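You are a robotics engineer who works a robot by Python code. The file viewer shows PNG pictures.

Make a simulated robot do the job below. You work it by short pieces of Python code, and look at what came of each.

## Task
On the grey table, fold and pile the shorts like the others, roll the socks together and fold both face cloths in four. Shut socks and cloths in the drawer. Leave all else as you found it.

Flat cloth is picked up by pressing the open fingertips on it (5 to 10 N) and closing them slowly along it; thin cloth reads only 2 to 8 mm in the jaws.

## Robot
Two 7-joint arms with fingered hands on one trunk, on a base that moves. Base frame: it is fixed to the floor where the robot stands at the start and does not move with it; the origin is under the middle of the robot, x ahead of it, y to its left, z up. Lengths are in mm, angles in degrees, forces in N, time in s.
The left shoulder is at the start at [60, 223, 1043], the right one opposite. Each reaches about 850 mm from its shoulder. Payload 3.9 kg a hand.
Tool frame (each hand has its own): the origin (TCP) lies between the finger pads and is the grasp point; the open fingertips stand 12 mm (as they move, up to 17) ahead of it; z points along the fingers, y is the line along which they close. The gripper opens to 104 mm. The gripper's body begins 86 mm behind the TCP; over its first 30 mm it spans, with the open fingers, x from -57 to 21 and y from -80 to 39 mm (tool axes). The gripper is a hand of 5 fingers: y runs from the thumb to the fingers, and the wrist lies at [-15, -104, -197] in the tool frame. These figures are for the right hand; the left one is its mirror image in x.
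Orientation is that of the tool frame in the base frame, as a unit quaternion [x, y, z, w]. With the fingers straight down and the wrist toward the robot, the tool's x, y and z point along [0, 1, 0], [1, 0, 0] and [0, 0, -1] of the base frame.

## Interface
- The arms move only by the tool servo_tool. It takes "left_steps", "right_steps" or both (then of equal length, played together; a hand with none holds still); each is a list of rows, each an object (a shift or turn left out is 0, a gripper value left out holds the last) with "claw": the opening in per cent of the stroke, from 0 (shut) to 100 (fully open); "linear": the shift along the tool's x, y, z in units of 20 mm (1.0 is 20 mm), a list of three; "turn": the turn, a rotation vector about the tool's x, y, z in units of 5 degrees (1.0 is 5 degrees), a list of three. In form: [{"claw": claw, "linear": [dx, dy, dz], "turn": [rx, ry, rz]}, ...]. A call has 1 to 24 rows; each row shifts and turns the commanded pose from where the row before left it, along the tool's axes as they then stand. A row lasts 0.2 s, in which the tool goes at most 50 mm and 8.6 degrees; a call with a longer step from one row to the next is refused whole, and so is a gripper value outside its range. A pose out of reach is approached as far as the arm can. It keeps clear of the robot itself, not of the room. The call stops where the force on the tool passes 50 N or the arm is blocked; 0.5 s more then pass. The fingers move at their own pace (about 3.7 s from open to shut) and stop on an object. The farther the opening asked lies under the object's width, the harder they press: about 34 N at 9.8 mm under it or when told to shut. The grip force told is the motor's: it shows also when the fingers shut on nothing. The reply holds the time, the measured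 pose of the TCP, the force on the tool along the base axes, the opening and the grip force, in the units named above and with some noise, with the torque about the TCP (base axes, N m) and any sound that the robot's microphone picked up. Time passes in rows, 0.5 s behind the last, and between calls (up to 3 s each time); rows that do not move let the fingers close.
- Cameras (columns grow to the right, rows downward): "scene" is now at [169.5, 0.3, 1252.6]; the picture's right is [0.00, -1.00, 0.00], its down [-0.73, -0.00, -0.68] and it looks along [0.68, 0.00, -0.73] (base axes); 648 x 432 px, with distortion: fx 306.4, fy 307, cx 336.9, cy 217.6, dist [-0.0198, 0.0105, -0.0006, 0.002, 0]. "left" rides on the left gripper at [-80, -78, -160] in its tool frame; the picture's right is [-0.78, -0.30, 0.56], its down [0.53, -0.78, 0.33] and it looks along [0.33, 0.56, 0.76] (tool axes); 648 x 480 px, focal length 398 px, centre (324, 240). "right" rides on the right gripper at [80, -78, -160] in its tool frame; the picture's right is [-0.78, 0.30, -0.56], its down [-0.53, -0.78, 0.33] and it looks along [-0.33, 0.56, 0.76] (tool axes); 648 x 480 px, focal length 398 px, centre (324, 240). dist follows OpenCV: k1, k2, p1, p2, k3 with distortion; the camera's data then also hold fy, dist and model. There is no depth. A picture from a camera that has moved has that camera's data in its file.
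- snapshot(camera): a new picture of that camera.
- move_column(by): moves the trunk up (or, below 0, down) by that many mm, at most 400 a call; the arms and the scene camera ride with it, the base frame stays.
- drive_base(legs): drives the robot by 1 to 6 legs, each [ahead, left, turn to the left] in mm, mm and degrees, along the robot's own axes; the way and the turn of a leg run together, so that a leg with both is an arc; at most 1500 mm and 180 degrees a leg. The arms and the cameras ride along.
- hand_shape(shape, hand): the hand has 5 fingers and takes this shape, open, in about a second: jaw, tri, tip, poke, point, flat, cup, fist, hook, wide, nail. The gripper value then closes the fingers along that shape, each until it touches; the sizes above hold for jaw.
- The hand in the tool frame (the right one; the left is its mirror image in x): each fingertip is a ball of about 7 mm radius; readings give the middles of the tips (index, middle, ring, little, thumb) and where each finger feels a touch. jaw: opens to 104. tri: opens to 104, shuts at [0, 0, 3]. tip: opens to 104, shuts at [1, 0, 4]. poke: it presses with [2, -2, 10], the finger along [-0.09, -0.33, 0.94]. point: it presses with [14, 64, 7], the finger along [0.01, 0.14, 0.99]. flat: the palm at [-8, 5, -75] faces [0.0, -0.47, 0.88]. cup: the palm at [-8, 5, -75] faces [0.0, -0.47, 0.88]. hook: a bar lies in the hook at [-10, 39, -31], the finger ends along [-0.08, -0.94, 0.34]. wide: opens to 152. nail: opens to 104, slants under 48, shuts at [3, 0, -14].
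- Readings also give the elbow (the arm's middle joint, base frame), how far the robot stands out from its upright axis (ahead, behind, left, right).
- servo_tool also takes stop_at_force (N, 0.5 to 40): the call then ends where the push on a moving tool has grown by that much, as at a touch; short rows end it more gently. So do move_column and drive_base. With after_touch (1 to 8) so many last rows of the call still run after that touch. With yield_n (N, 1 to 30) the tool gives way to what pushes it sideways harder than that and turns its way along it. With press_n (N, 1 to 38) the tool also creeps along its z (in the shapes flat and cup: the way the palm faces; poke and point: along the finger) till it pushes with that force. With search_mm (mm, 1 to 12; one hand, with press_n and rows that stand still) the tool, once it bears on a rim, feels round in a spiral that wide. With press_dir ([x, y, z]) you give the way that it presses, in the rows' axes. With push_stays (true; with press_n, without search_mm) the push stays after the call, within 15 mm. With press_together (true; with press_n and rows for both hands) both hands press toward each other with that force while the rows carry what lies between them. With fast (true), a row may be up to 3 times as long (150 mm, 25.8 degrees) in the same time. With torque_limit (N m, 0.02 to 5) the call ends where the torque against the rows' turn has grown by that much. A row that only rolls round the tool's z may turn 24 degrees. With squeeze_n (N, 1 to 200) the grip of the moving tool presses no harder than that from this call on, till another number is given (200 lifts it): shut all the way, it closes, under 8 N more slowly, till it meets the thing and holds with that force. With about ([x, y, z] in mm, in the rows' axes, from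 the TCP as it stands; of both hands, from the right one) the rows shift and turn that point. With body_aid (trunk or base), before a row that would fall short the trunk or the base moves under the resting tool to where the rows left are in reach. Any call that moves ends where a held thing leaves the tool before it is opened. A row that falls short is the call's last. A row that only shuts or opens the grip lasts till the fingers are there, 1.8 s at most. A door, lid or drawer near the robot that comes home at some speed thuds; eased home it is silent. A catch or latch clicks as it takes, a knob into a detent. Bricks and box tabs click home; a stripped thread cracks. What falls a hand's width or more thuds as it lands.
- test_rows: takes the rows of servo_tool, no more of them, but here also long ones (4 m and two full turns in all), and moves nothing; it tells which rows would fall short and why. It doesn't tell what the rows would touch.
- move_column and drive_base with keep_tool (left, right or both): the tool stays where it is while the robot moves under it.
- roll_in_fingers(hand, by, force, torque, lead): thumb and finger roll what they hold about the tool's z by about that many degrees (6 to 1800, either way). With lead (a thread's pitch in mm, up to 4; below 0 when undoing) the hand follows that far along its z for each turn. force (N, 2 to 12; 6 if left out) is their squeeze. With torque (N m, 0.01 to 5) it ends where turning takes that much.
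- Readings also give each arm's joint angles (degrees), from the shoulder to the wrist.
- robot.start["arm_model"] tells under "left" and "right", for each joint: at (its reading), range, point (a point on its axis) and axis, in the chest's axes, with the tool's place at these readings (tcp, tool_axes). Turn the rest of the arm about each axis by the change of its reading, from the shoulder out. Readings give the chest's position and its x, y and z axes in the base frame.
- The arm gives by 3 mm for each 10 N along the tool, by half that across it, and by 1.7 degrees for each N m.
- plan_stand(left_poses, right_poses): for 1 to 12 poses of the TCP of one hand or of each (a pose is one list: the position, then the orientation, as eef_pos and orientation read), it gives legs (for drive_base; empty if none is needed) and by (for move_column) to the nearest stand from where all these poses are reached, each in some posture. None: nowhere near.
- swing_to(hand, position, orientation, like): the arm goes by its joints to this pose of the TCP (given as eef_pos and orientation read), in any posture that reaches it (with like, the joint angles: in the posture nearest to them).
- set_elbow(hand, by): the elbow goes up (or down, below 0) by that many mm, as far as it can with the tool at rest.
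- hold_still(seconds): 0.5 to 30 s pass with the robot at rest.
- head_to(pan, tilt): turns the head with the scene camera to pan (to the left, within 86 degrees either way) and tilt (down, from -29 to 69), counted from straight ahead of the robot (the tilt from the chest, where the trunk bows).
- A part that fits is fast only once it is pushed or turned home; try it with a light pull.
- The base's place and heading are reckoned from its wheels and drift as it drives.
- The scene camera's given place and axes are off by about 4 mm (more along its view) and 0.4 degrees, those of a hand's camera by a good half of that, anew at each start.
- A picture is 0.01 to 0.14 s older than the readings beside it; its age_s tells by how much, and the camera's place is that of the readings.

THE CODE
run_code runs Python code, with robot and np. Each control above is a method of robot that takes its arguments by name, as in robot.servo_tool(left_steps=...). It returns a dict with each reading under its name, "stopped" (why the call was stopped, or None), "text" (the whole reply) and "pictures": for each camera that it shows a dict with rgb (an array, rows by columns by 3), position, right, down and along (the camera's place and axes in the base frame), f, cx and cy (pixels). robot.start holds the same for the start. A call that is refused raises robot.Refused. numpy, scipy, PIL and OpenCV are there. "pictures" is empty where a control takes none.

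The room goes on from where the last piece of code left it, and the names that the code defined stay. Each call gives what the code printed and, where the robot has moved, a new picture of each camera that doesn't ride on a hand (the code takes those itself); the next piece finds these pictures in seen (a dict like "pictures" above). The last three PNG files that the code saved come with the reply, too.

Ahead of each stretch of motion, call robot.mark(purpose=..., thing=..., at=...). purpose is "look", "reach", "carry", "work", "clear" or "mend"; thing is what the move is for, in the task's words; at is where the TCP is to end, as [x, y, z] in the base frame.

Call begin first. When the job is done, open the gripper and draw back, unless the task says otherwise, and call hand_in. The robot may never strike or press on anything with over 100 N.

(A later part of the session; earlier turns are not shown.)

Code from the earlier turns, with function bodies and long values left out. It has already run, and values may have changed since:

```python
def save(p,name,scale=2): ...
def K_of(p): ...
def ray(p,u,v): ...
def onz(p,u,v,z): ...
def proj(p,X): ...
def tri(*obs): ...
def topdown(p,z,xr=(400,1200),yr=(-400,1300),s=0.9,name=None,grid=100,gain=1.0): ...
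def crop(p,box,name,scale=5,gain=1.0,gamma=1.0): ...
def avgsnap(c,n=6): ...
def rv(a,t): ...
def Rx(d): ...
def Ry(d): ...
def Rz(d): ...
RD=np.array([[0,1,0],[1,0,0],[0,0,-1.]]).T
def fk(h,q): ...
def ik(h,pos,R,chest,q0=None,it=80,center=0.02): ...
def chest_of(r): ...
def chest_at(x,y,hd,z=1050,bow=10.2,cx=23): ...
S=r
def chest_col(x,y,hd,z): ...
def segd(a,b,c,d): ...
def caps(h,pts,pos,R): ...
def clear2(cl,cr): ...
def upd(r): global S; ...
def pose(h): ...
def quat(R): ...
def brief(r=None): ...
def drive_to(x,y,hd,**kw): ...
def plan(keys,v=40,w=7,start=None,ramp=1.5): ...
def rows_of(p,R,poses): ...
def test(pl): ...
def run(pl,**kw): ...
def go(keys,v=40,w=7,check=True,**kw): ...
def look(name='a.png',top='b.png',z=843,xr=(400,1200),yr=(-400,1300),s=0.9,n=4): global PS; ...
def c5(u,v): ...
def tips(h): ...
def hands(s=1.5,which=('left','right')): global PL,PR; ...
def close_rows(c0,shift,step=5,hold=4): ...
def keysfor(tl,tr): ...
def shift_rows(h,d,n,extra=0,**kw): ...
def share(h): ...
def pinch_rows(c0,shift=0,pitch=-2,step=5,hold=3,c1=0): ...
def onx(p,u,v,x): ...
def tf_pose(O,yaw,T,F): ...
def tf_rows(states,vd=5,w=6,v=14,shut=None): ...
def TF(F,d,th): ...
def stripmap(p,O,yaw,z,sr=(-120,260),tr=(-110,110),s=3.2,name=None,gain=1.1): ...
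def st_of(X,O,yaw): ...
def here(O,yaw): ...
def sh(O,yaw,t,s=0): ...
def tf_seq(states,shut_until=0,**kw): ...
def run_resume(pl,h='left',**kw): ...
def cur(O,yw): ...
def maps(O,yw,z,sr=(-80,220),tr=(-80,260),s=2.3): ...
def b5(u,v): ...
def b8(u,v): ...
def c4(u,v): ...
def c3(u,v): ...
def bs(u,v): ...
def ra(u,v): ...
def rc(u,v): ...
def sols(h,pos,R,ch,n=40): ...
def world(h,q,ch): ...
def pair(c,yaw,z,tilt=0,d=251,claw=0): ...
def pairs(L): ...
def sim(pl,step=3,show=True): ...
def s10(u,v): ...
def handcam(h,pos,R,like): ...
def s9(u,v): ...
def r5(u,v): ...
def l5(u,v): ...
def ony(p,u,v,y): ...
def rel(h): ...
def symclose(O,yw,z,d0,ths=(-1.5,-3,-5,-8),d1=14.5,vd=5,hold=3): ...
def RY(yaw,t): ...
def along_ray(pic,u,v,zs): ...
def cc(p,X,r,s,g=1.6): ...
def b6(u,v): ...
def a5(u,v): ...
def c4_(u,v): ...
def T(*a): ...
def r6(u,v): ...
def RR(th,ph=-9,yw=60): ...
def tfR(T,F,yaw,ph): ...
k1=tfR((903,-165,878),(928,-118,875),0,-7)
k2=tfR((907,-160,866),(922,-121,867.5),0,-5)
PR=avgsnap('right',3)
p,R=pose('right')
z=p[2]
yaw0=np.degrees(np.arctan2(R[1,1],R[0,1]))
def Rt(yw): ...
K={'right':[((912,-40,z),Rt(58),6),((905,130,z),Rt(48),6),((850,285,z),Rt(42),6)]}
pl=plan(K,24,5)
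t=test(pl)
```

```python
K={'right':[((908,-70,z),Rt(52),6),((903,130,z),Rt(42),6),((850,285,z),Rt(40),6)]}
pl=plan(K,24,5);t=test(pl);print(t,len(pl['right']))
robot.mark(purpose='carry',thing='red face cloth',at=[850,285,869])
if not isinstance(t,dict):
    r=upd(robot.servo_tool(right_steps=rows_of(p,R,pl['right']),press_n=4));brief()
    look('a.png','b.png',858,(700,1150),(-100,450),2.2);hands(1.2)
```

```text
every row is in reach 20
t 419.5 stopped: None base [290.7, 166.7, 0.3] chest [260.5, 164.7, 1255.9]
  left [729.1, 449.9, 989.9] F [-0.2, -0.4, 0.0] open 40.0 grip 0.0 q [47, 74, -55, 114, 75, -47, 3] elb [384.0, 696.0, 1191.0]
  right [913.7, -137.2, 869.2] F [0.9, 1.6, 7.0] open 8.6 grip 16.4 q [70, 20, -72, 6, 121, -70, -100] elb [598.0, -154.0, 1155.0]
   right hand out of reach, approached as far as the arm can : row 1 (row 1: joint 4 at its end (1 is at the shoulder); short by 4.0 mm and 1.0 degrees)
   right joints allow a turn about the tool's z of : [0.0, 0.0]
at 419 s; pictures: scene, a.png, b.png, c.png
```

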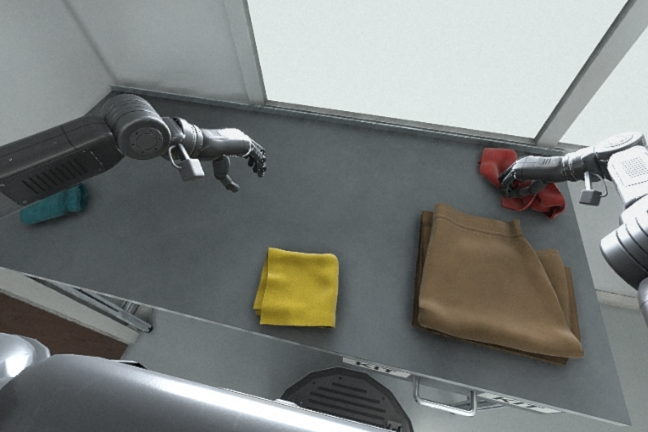

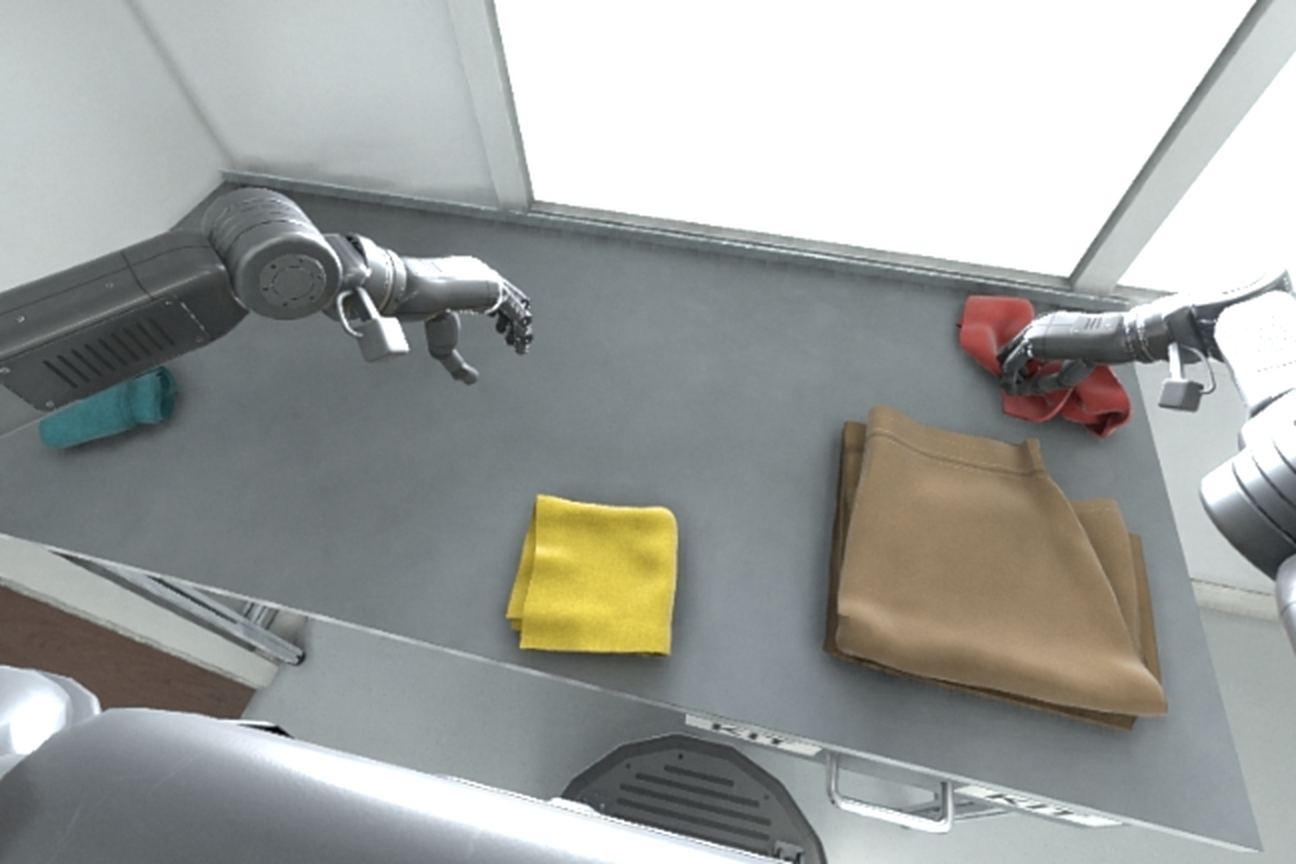

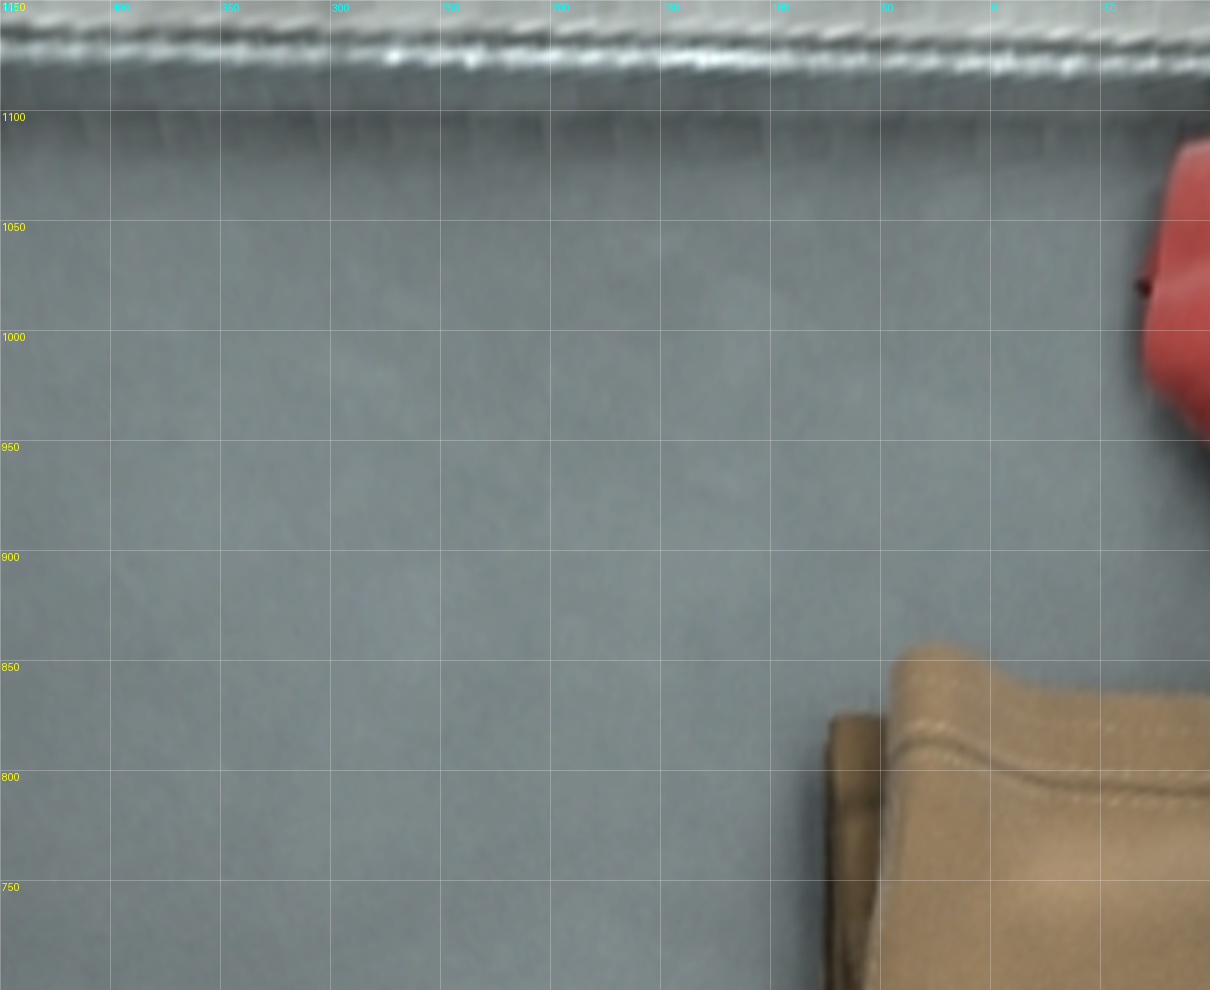

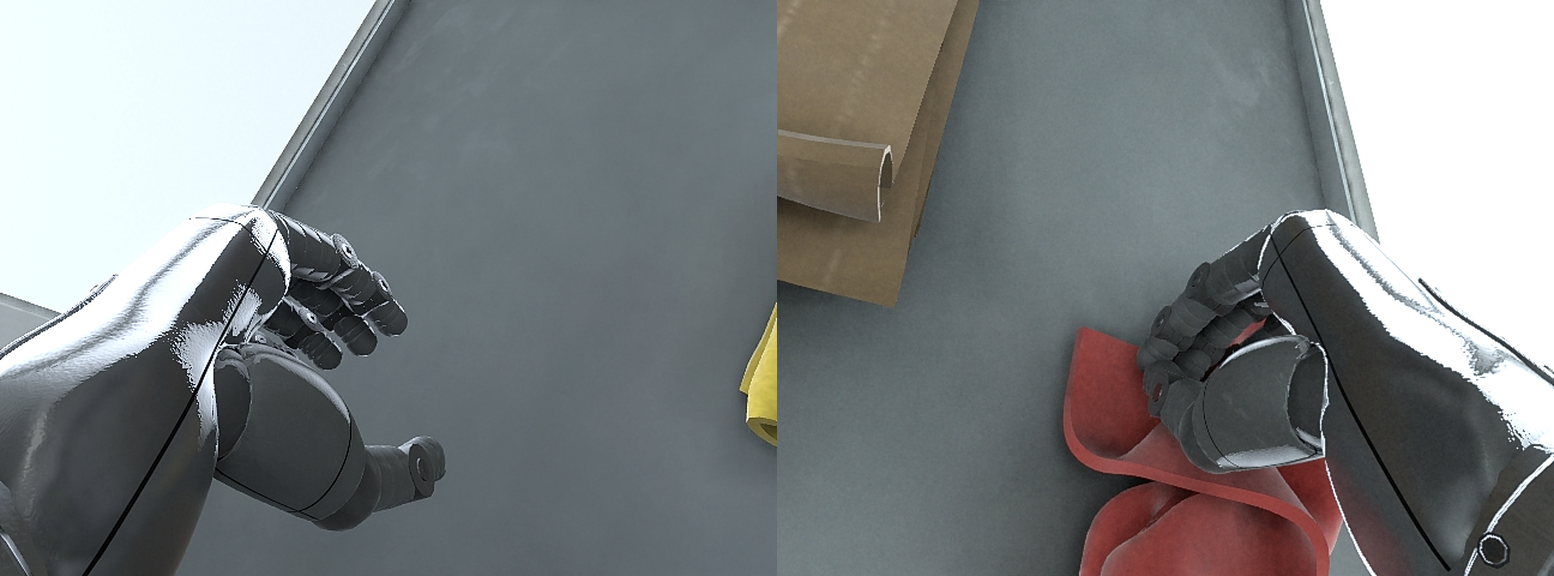

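```python
p,R=pose('right');z=p[2];yaw0=np.degrees(np.arctan2(R[1,1],R[0,1]))
K={'right':[((905,-135,z),Rt(57),6),((903,-70,z),Rt(46),6),((900,130,z),Rt(38),6),((850,285,z),Rt(38),6)]}
pl=plan(K,24,5);t=test(pl);print(t,len(pl['right']),[round((a[0]+a[1]@[-15,-104,-197])[0]) for a in pl['right'][:6]],(p+R@[-15,-104,-197]).round())
if not isinstance(t,dict):
    r=upd(robot.servo_tool(right_steps=rows_of(p,R,pl['right']),press_n=4));brief()
    look('a.png','b.png',858,(700,1150),(-100,450),2.2);hands(1.2)
```

```text
every row is in reach 22 [866, 852, 841, 833, 827, 822] [ 871. -247. 1059.]
t 420.2 stopped: stopped in row 2 (right hand): the held thing left the tool; the commanded pose is now the measured one base [290.7, 166.7, 0.3] chest [260.5, 163.7, 1255.9]
  left [729.1, 448.9, 990.2] F [-0.3, -0.4, 0.3] open 40.0 grip 0.1 q [47, 74, -55, 114, 75, -47, 3] elb [384.0, 696.0, 1191.0]
  right [914.5, -138.1, 871.4] F [-0.9, -0.6, 5.4] open 6.5 grip 0.1 q [70, 20, -72, 6, 121, -70, -100] elb [598.0, -155.0, 1156.0]
   right hand out of reach, approached as far as the arm can : row 1 (row 1: joint 4 at its end (1 is at the shoulder); short by 1.0 mm and 1.0 degrees)
   right joints allow a turn about the tool's z of : [0.0, 0.0]
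at 420 s; pictures: scene, a.png, b.png, c.png
```

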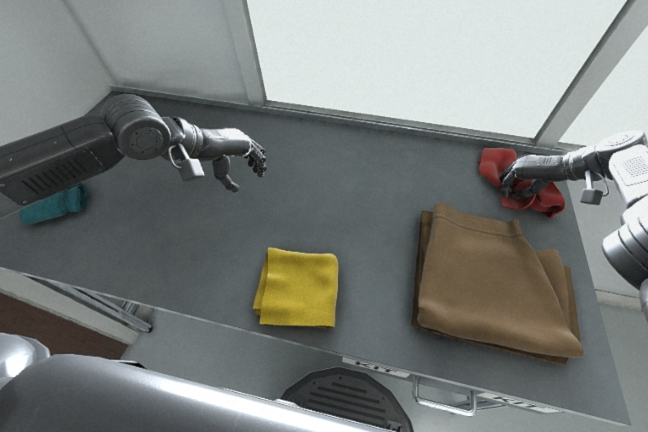

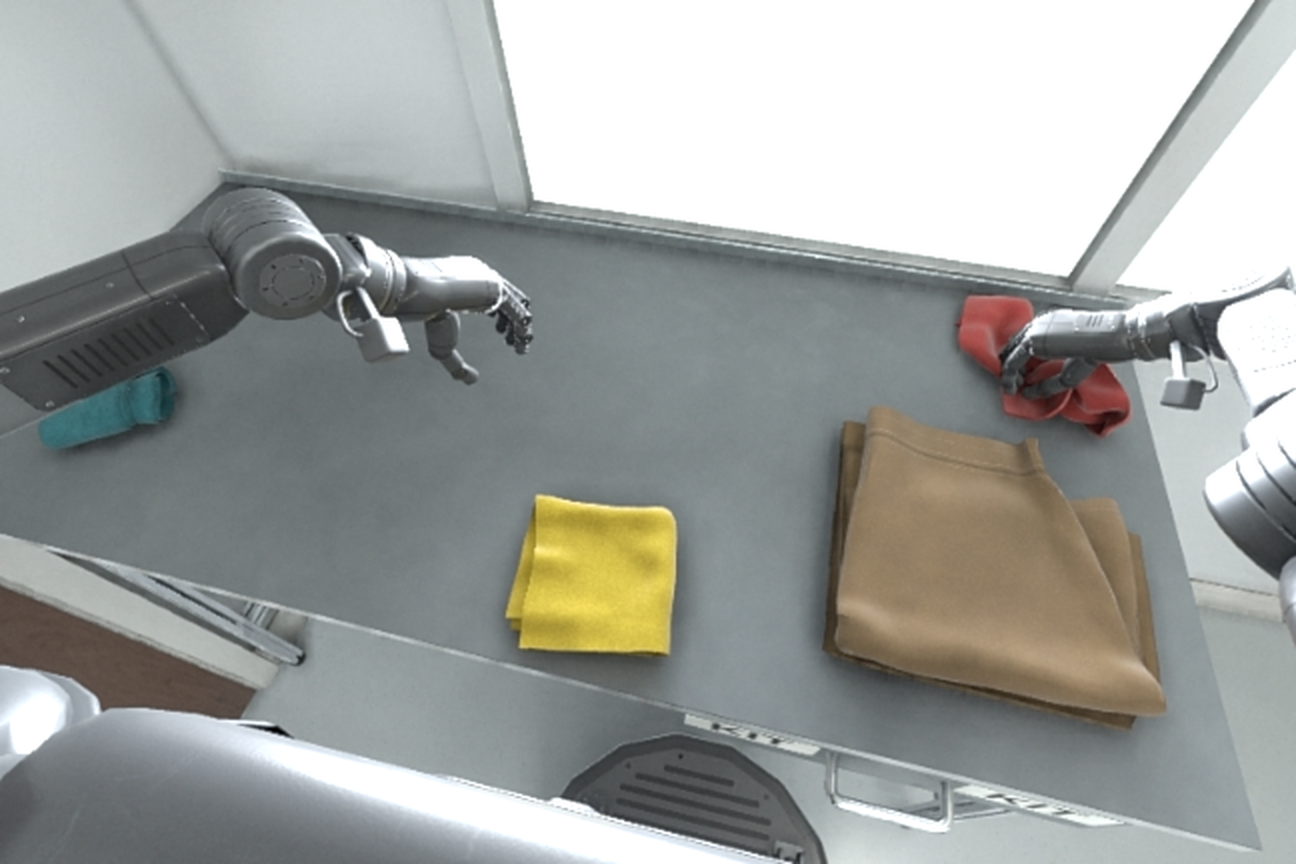

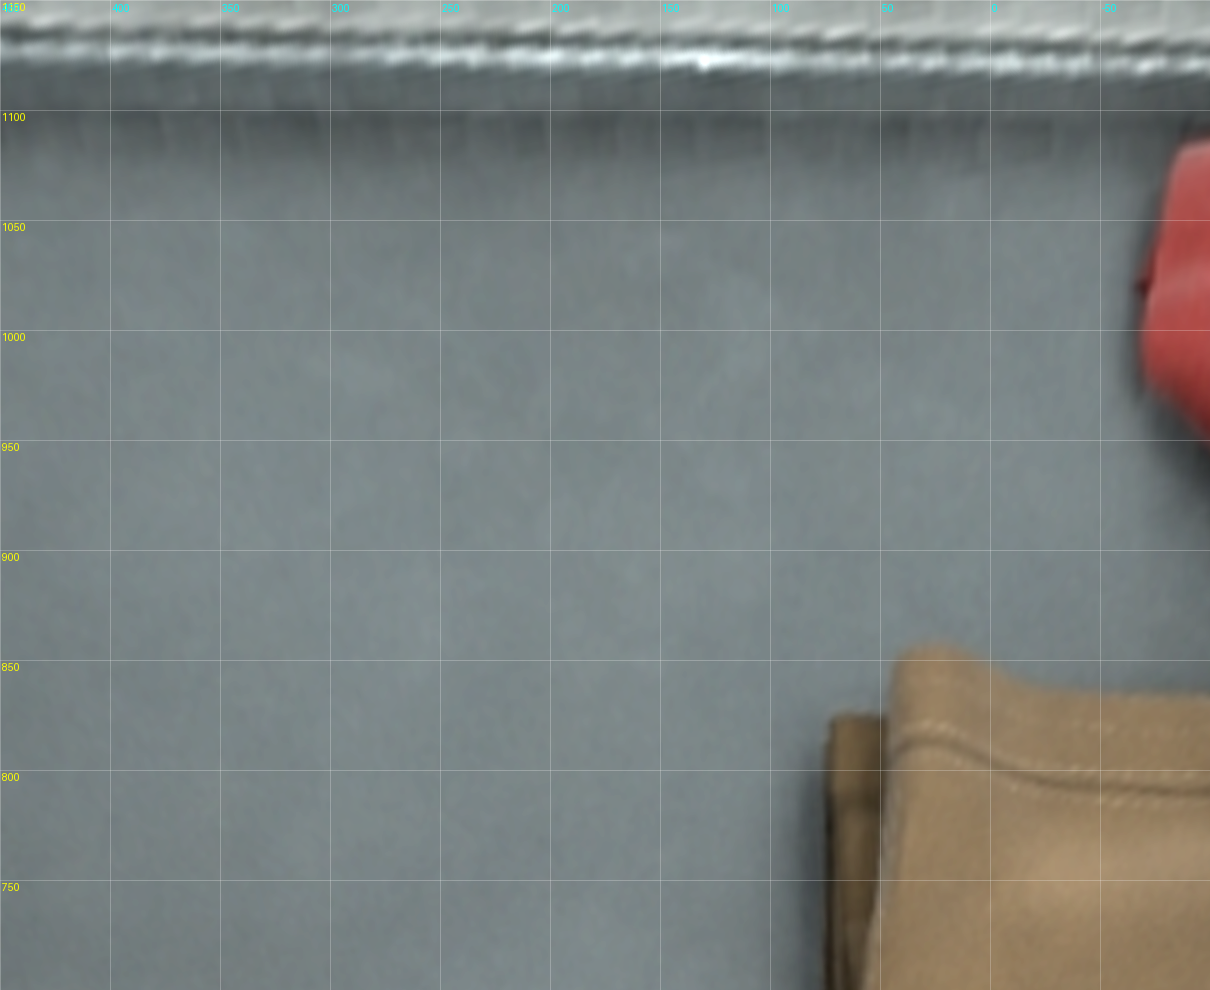

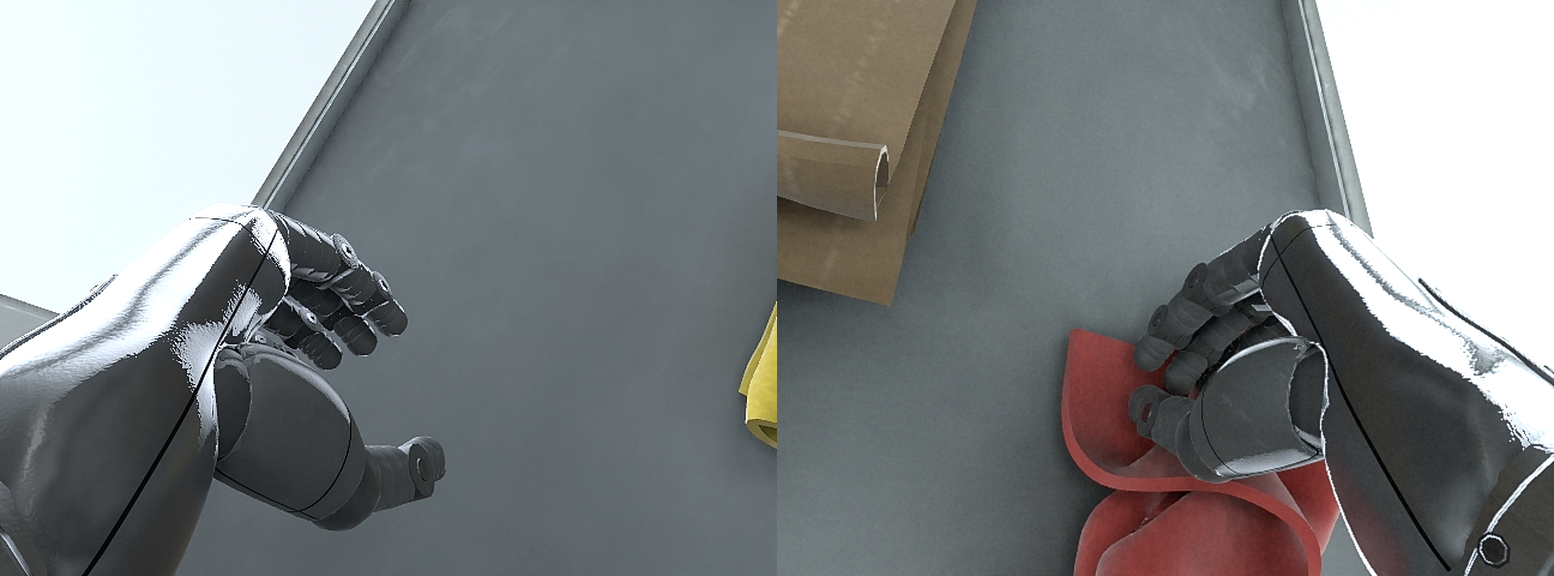

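```python
q=np.array(S['right_joint angles']);print(q)
for a in (2,4,6,8,10,12,14,18,22,26,30):
    qq=q.copy();qq[3]=a;p_,R_,pts,_=fk('right',qq);print(a,round(np.linalg.norm(pts[5]-pts[1]),1),round(np.linalg.norm(pts[6]-pts[1]),1),end=' | ')
p,R=pose('right');print(p,tips('right').round())
ch=chest_of(S)
for tgt,Rg in ((p+[-12,0,2],R),(p+[-10,0,2],Rz(-7)@R),(p+[-8,6,12],Rz(-8)@R)):
    qq,e,pts=ik('right',tgt,Rg,ch,q+[0,5,0,30,0,10,0],center=0);print(qq.round(),round(e,1),robot.test_rows(right_steps=rows_of(p,R,[(tgt,Rg,None)]))['text'][:120])
```

```text
[ 70.3  20.5 -71.7   6.1 120.8 -69.6 -99.9]
2 630.6 651.3 | 4 631.0 651.2 | 6 631.2 651.0 | 8 631.2 650.5 | 10 631.1 649.8 | 12 630.7 649.0 | 14 630.1 647.9 | 18 628.5 645.2 | 22 626.0 641.8 | 26 622.8 637.5 | 30 618.9 632.5 | [ 914.5 -138.1  871.4] [[ 912. -126.  868.]
 [ 928. -135.  870.]
 [ 943. -138.  875.]
 [ 957. -143.  887.]
 [ 911. -147.  868.]]
[ 67.  31. -75.  27. 121. -64. -90.] 0.0 every row is in reach
right fingertips at the last pose, as now bent (base frame): [[900.0, -126.0, 867.0], [915.0, -135
[ 66.  35. -76.  37. 119. -55. -80.] 0.0 every row is in reach
right fingertips at the last pose, as now bent (base frame): [[904.0, -126.0, 867.0], [918.0, -137
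[ 67.  36. -77.  41. 118. -54. -76.] 0.0 every row is in reach
right fingertips at the last pose, as now bent (base frame): [[906.0, -120.0, 877.0], [920.0, -131
at 420 s; pictures: scene
```

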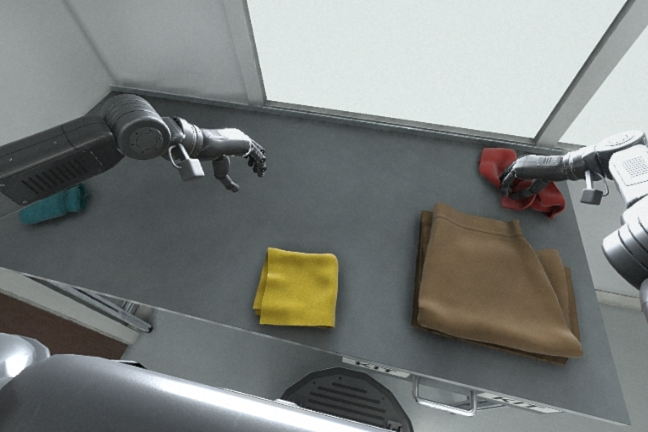

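```python
r=upd(robot.servo_tool(right_steps=rows_of(p,R,[(p+[-10,1,0],Rz(-7)@R,None)])));brief()
if S['right_joint angles'][3]>20:
    p,R=pose('right');z=p[2];yaw0=np.degrees(np.arctan2(R[1,1],R[0,1]))
    K={'right':[((903,-70,z),Rt(48)),((900,130,z),Rt(40)),((850,285,z),Rt(38))]}
    pl=plan(K,24,5);t=test(pl);print(t,len(pl['right']))
    if not isinstance(t,dict):
        r=upd(robot.servo_tool(right_steps=rows_of(p,R,pl['right']),press_n=4));brief()
look(None,'b.png',858,(700,1150),(-300,450),1.9);hands(1.5,('right',))
```

```text
t 421.3 stopped: None base [290.8, 166.7, 0.3] chest [260.5, 163.8, 1256.4]
  left [729.0, 449.4, 990.1] F [-0.4, -0.5, 0.2] open 40.0 grip 0.1 q [47, 74, -55, 114, 75, -46, 3] elb [384.0, 696.0, 1191.0]
  right [906.2, -136.7, 872.7] F [1.6, -0.5, 6.2] open 5.8 grip 0.0 q [65, 36, -74, 38, 117, -55, -79] elb [556.0, -233.0, 1145.0]
   right joints allow a turn about the tool's z of : [30.0, -10.0]
every row is in reach 20
t 426.0 stopped: None base [290.7, 166.7, 0.3] chest [260.5, 164.9, 1256.3]
  left [729.1, 449.2, 990.1] F [-0.3, -0.6, 0.3] open 40.0 grip 0.1 q [47, 73, -55, 114, 74, -47, 3] elb [384.0, 696.0, 1191.0]
  right [850.3, 283.8, 872.0] F [1.5, -1.4, 6.5] open 6.1 grip 0.0 q [67, 1, -90, 61, 42, -45, 36] elb [602.0, -42.0, 1128.0]
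   right joints allow a turn about the tool's z of : [60.0, -50.0]
at 426 s; pictures: scene, b.png, c.png
```

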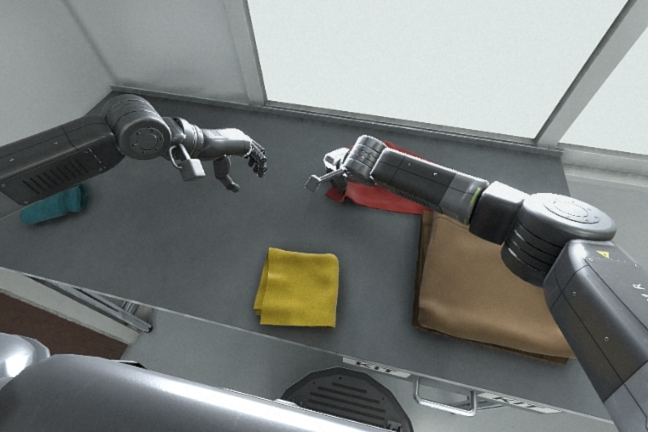

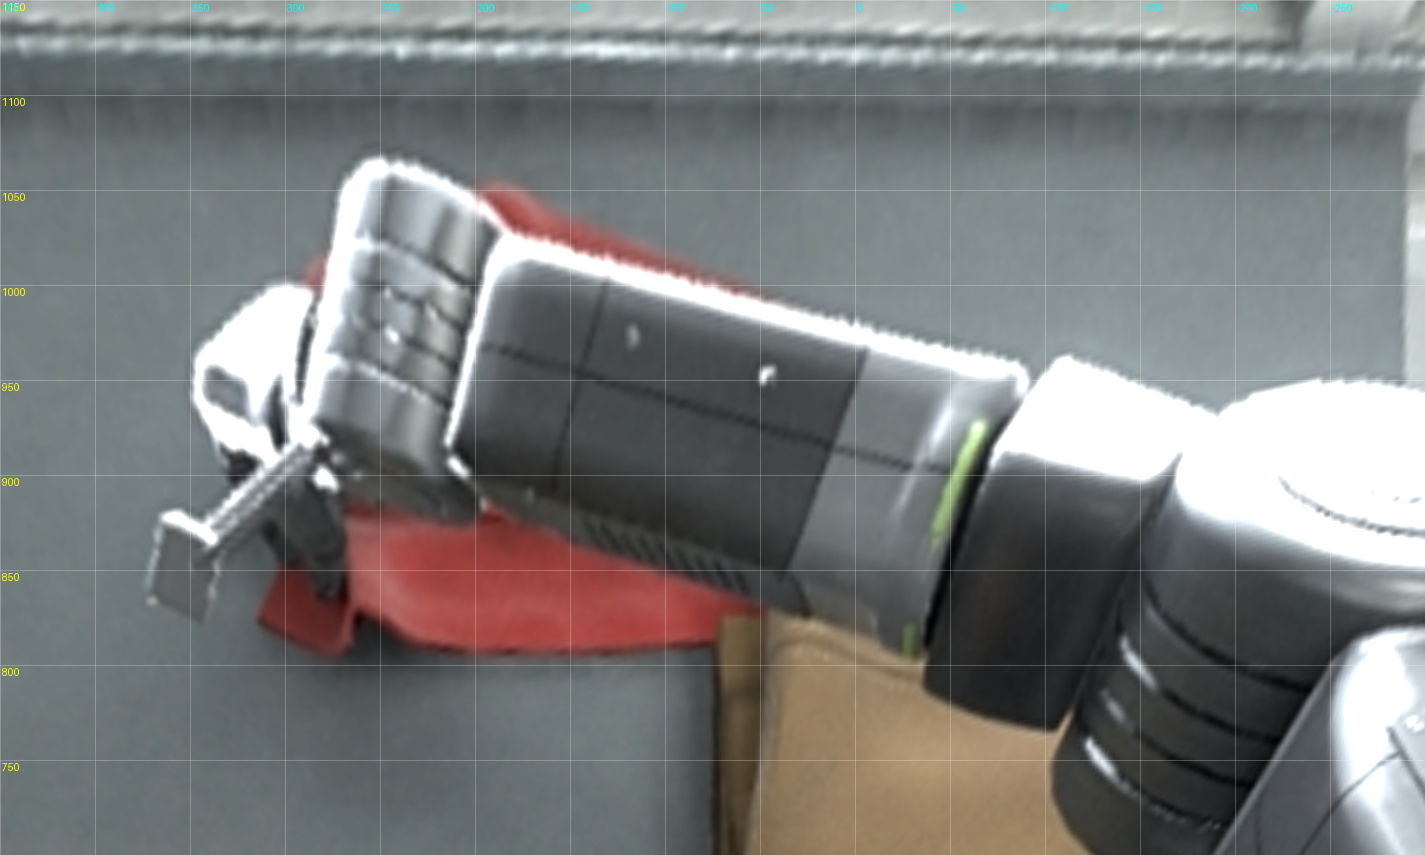

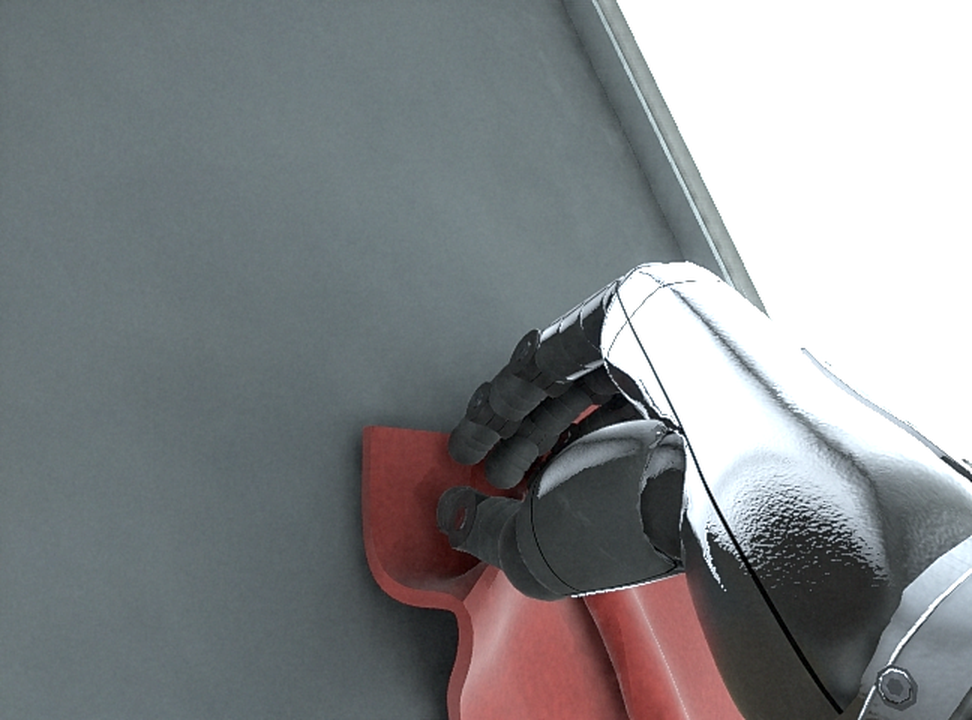

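```python
p,R=pose('right');z=p[2];yaw0=np.degrees(np.arctan2(R[1,1],R[0,1]))
K={'right':[((845,370,z),Rt(38)),((815,470,z),Rt(38))],'left':[((735,560,990),RY(-32,-5),42),((745,690,985),RY(-30,-5),42)]}
pl=plan(K,26,5);t=test(pl);print(t,len(pl['right']));sim(pl,3)
robot.mark(purpose='carry',thing='red face cloth',at=[815,470,871])
if not isinstance(t,dict):
    r=run(pl);brief()
    look('a.png','b.png',858,(640,1120),(0,620),2.2);hands(1.2)
```

```text
{'right hand would fall short': "row 7, 8, 9, 10, 11 (row 7: the arm would meet the robot's body; short by 17.0 mm and 0.0 degrees; no clear posture reaches the last pose from here; it does with the base 71.0 mm ahead and 71.0 to the left; with body_aid the robot looks for a place from which the rows are in reach)"} 11
0 l e0 q[47, 74, -55, 113, 76, -46, 1] elb[381, 699, 1191] wr[638, 538, 1178] | r e0 q[67, -1, -89, 59, 42, -45, 35] elb[600, -32, 1127] wr[757, 219, 1062] gap 74
3 l e0 q[45, 80, -53, 105, 91, -43, -15] elb[355, 708, 1213] wr[639, 610, 1177] | r e0 q[66, -12, -87, 45, 42, -44, 33] elb[588, 33, 1128] wr[753, 278, 1062] gap 91
6 l e0 q[43, 83, -51, 94, 105, -44, -32] elb[344, 711, 1222] wr[642, 683, 1177] | r e30 q[66, -21, -90, 33, 44, -41, 33] elb[572, 79, 1137] wr[748, 313, 1059] gap 129
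9 l e0 q[42, 81, -49, 78, 115, -50, -48] elb[350, 709, 1215] wr[647, 756, 1173] | r e209 q[55, -21, -60, 30, 13, -51, 29] elb[551, 77, 1094] wr[762, 283, 1027] gap 232
10 l e0 q[42, 80, -48, 76, 115, -51, -50] elb[352, 709, 1213] wr[648, 764, 1172] | r e198 q[74, -21, -106, 30, 50, -42, 51] elb[584, 79, 1167] wr[771, 297, 1072] gap 225
at 426 s; pictures: scene
```

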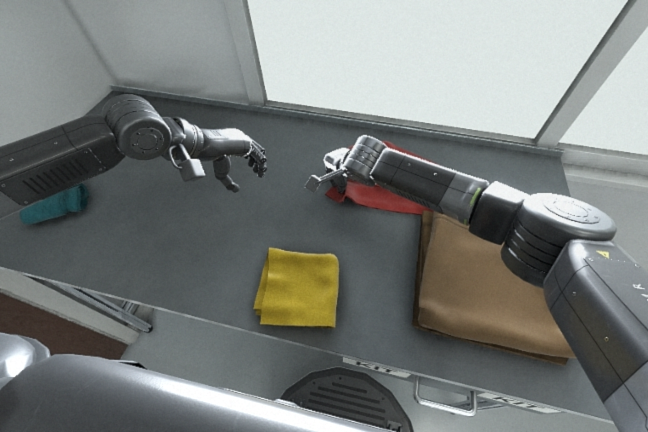

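```python
K={'right':[(p+[-3,-4,35],Rt(38),25),((790,150,985),RY(25,-2),40),((740,-20,1010),RY(15,-3),45)],
   'left':[((735,445,985),RY(-34,-5),42),((770,420,965),RY(-28,-4),42),((805,372,935),RY(-22,-3),42)]}
pl=plan(K,[16,40,40],7);t=test(pl);print(t,len(pl['right']));sim(pl,3)
robot.mark(purpose='reach',thing='red face cloth',at=[825,310,870])
if not isinstance(t,dict):
    r=run_resume(pl,'right') if False else run(pl);brief()
    look('a.png','b.png',858,(700,1120),(-100,450),2.4);hands(1.2)
```

```text
every row is in reach 13
0 l e0 q[47, 73, -55, 114, 74, -47, 3] elb[385, 697, 1188] wr[638, 530, 1177] | r e0 q[67, 1, -89, 61, 42, -46, 36] elb[602, -40, 1129] wr[757, 212, 1067] gap 74
3 l e0 q[47, 69, -55, 112, 69, -48, 8] elb[400, 689, 1175] wr[649, 517, 1168] | r e0 q[70, 8, -85, 75, 42, -56, 42] elb[608, -80, 1147] wr[742, 191, 1123] gap 99
6 l e0 q[48, 63, -56, 109, 62, -51, 14] elb[425, 673, 1155] wr[669, 493, 1157] | r e0 q[71, 25, -81, 98, 43, -67, 51] elb[590, -177, 1161] wr[702, 105, 1173] gap 134
9 l e0 q[49, 56, -58, 105, 54, -54, 22] elb[453, 649, 1134] wr[690, 460, 1141] | r e0 q[70, 43, -78, 115, 45, -70, 55] elb[540, -266, 1176] wr[660, 11, 1196] gap 194
12 l e0 q[50, 49, -59, 102, 48, -57, 27] elb[475, 626, 1117] wr[704, 429, 1127] | r e0 q[68, 58, -75, 123, 47, -67, 54] elb[479, -325, 1192] wr[633, -64, 1201] gap 246
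t 429.3 stopped: None base [290.7, 166.7, 0.3] chest [261.1, 163.1, 1255.6]
  left [806.1, 371.1, 935.1] F [-0.3, -0.5, 0.2] open 40.0 grip 0.0 q [49, 50, -58, 102, 48, -57, 27] elb [474.0, 626.0, 1117.0]
  right [737.2, -19.7, 1005.2] F [-0.1, -0.2, -0.1] open 45.7 grip 0.2 q [71, 59, -80, 124, 46, -66, 57] elb [480.0, -329.0, 1199.0]
   left joints allow a turn about the tool's z of : [170.0, -150.0]
   right joints allow a turn about the tool's z of : [120.0, -210.0]
at 429 s; pictures: scene, a.png, b.png, c.png
```

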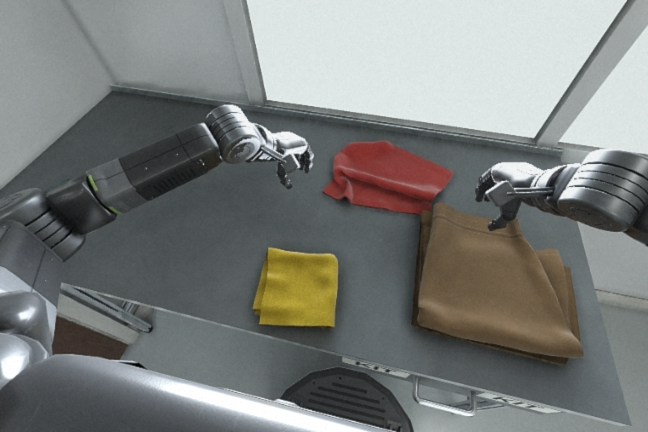

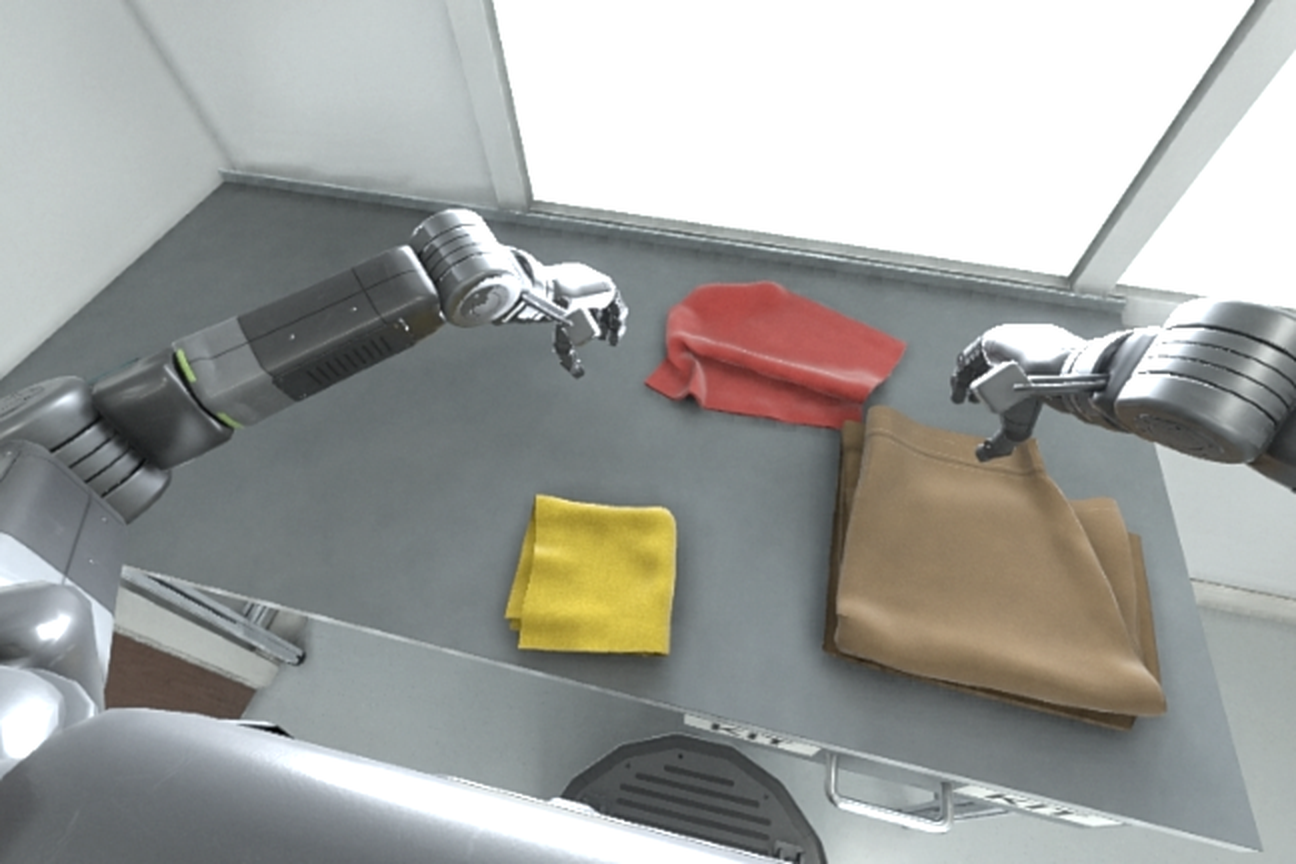

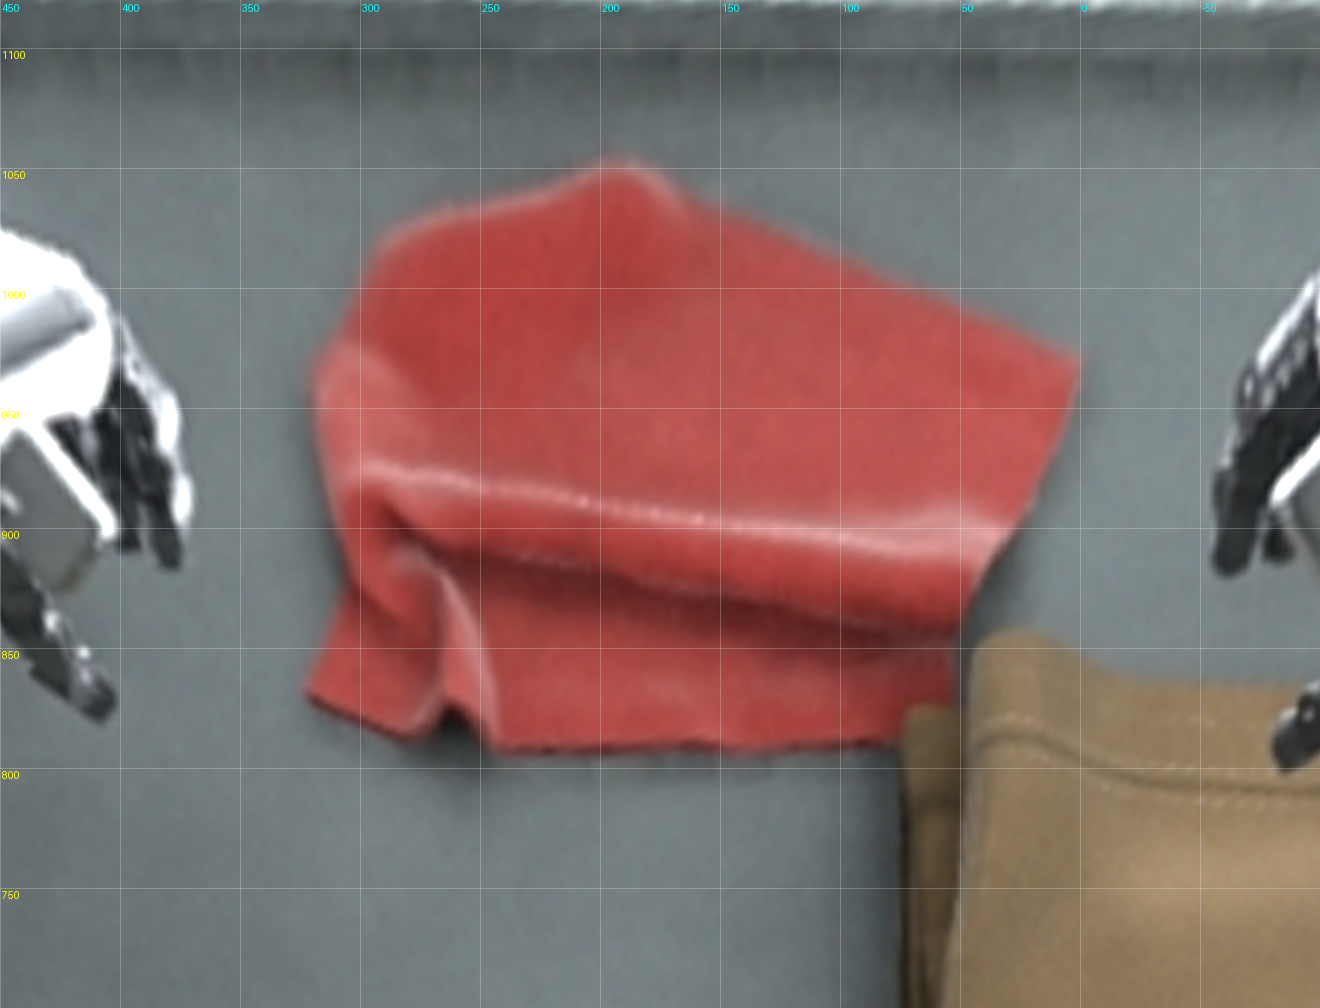

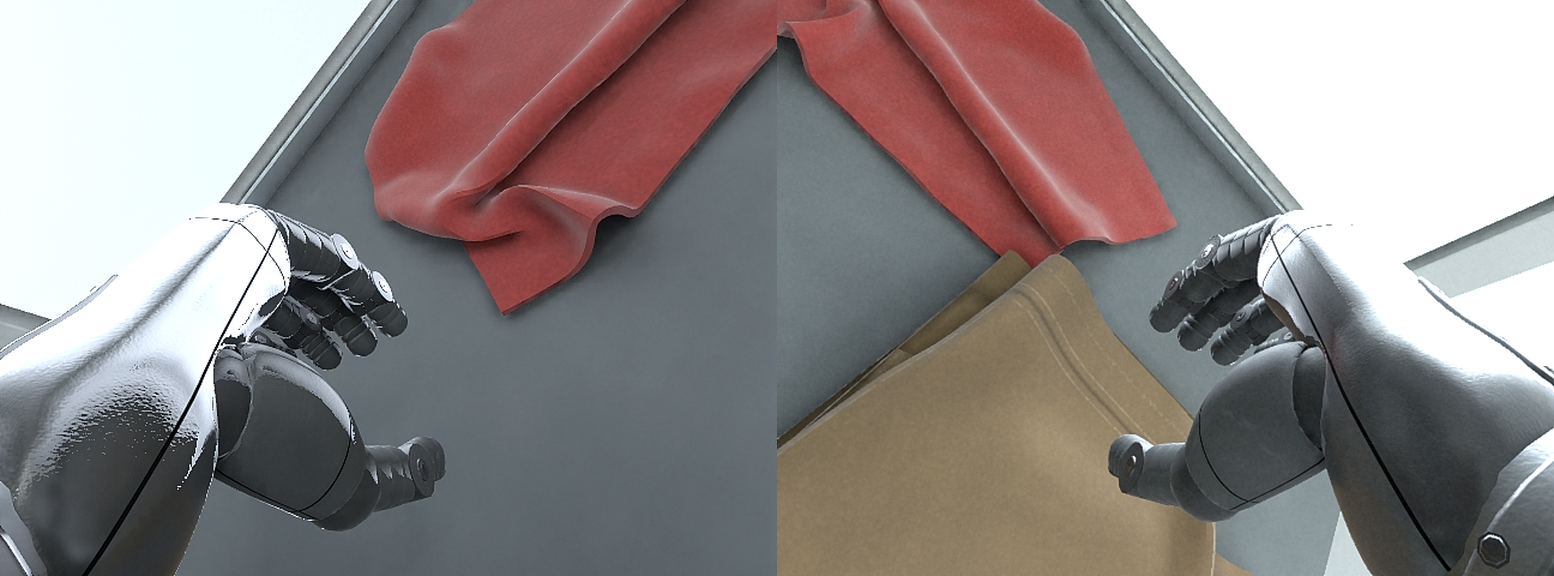

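```python
PL=avgsnap('left',4);stripmap(PL,(830,300),0,856,(-50,130),(-110,60),6,name='a.png',gain=1.5)
crop(PL,(290,100,560,290),'c.png',5,1.5,0.8)
```

```text
at 429 s; pictures: a.png, c.png
```

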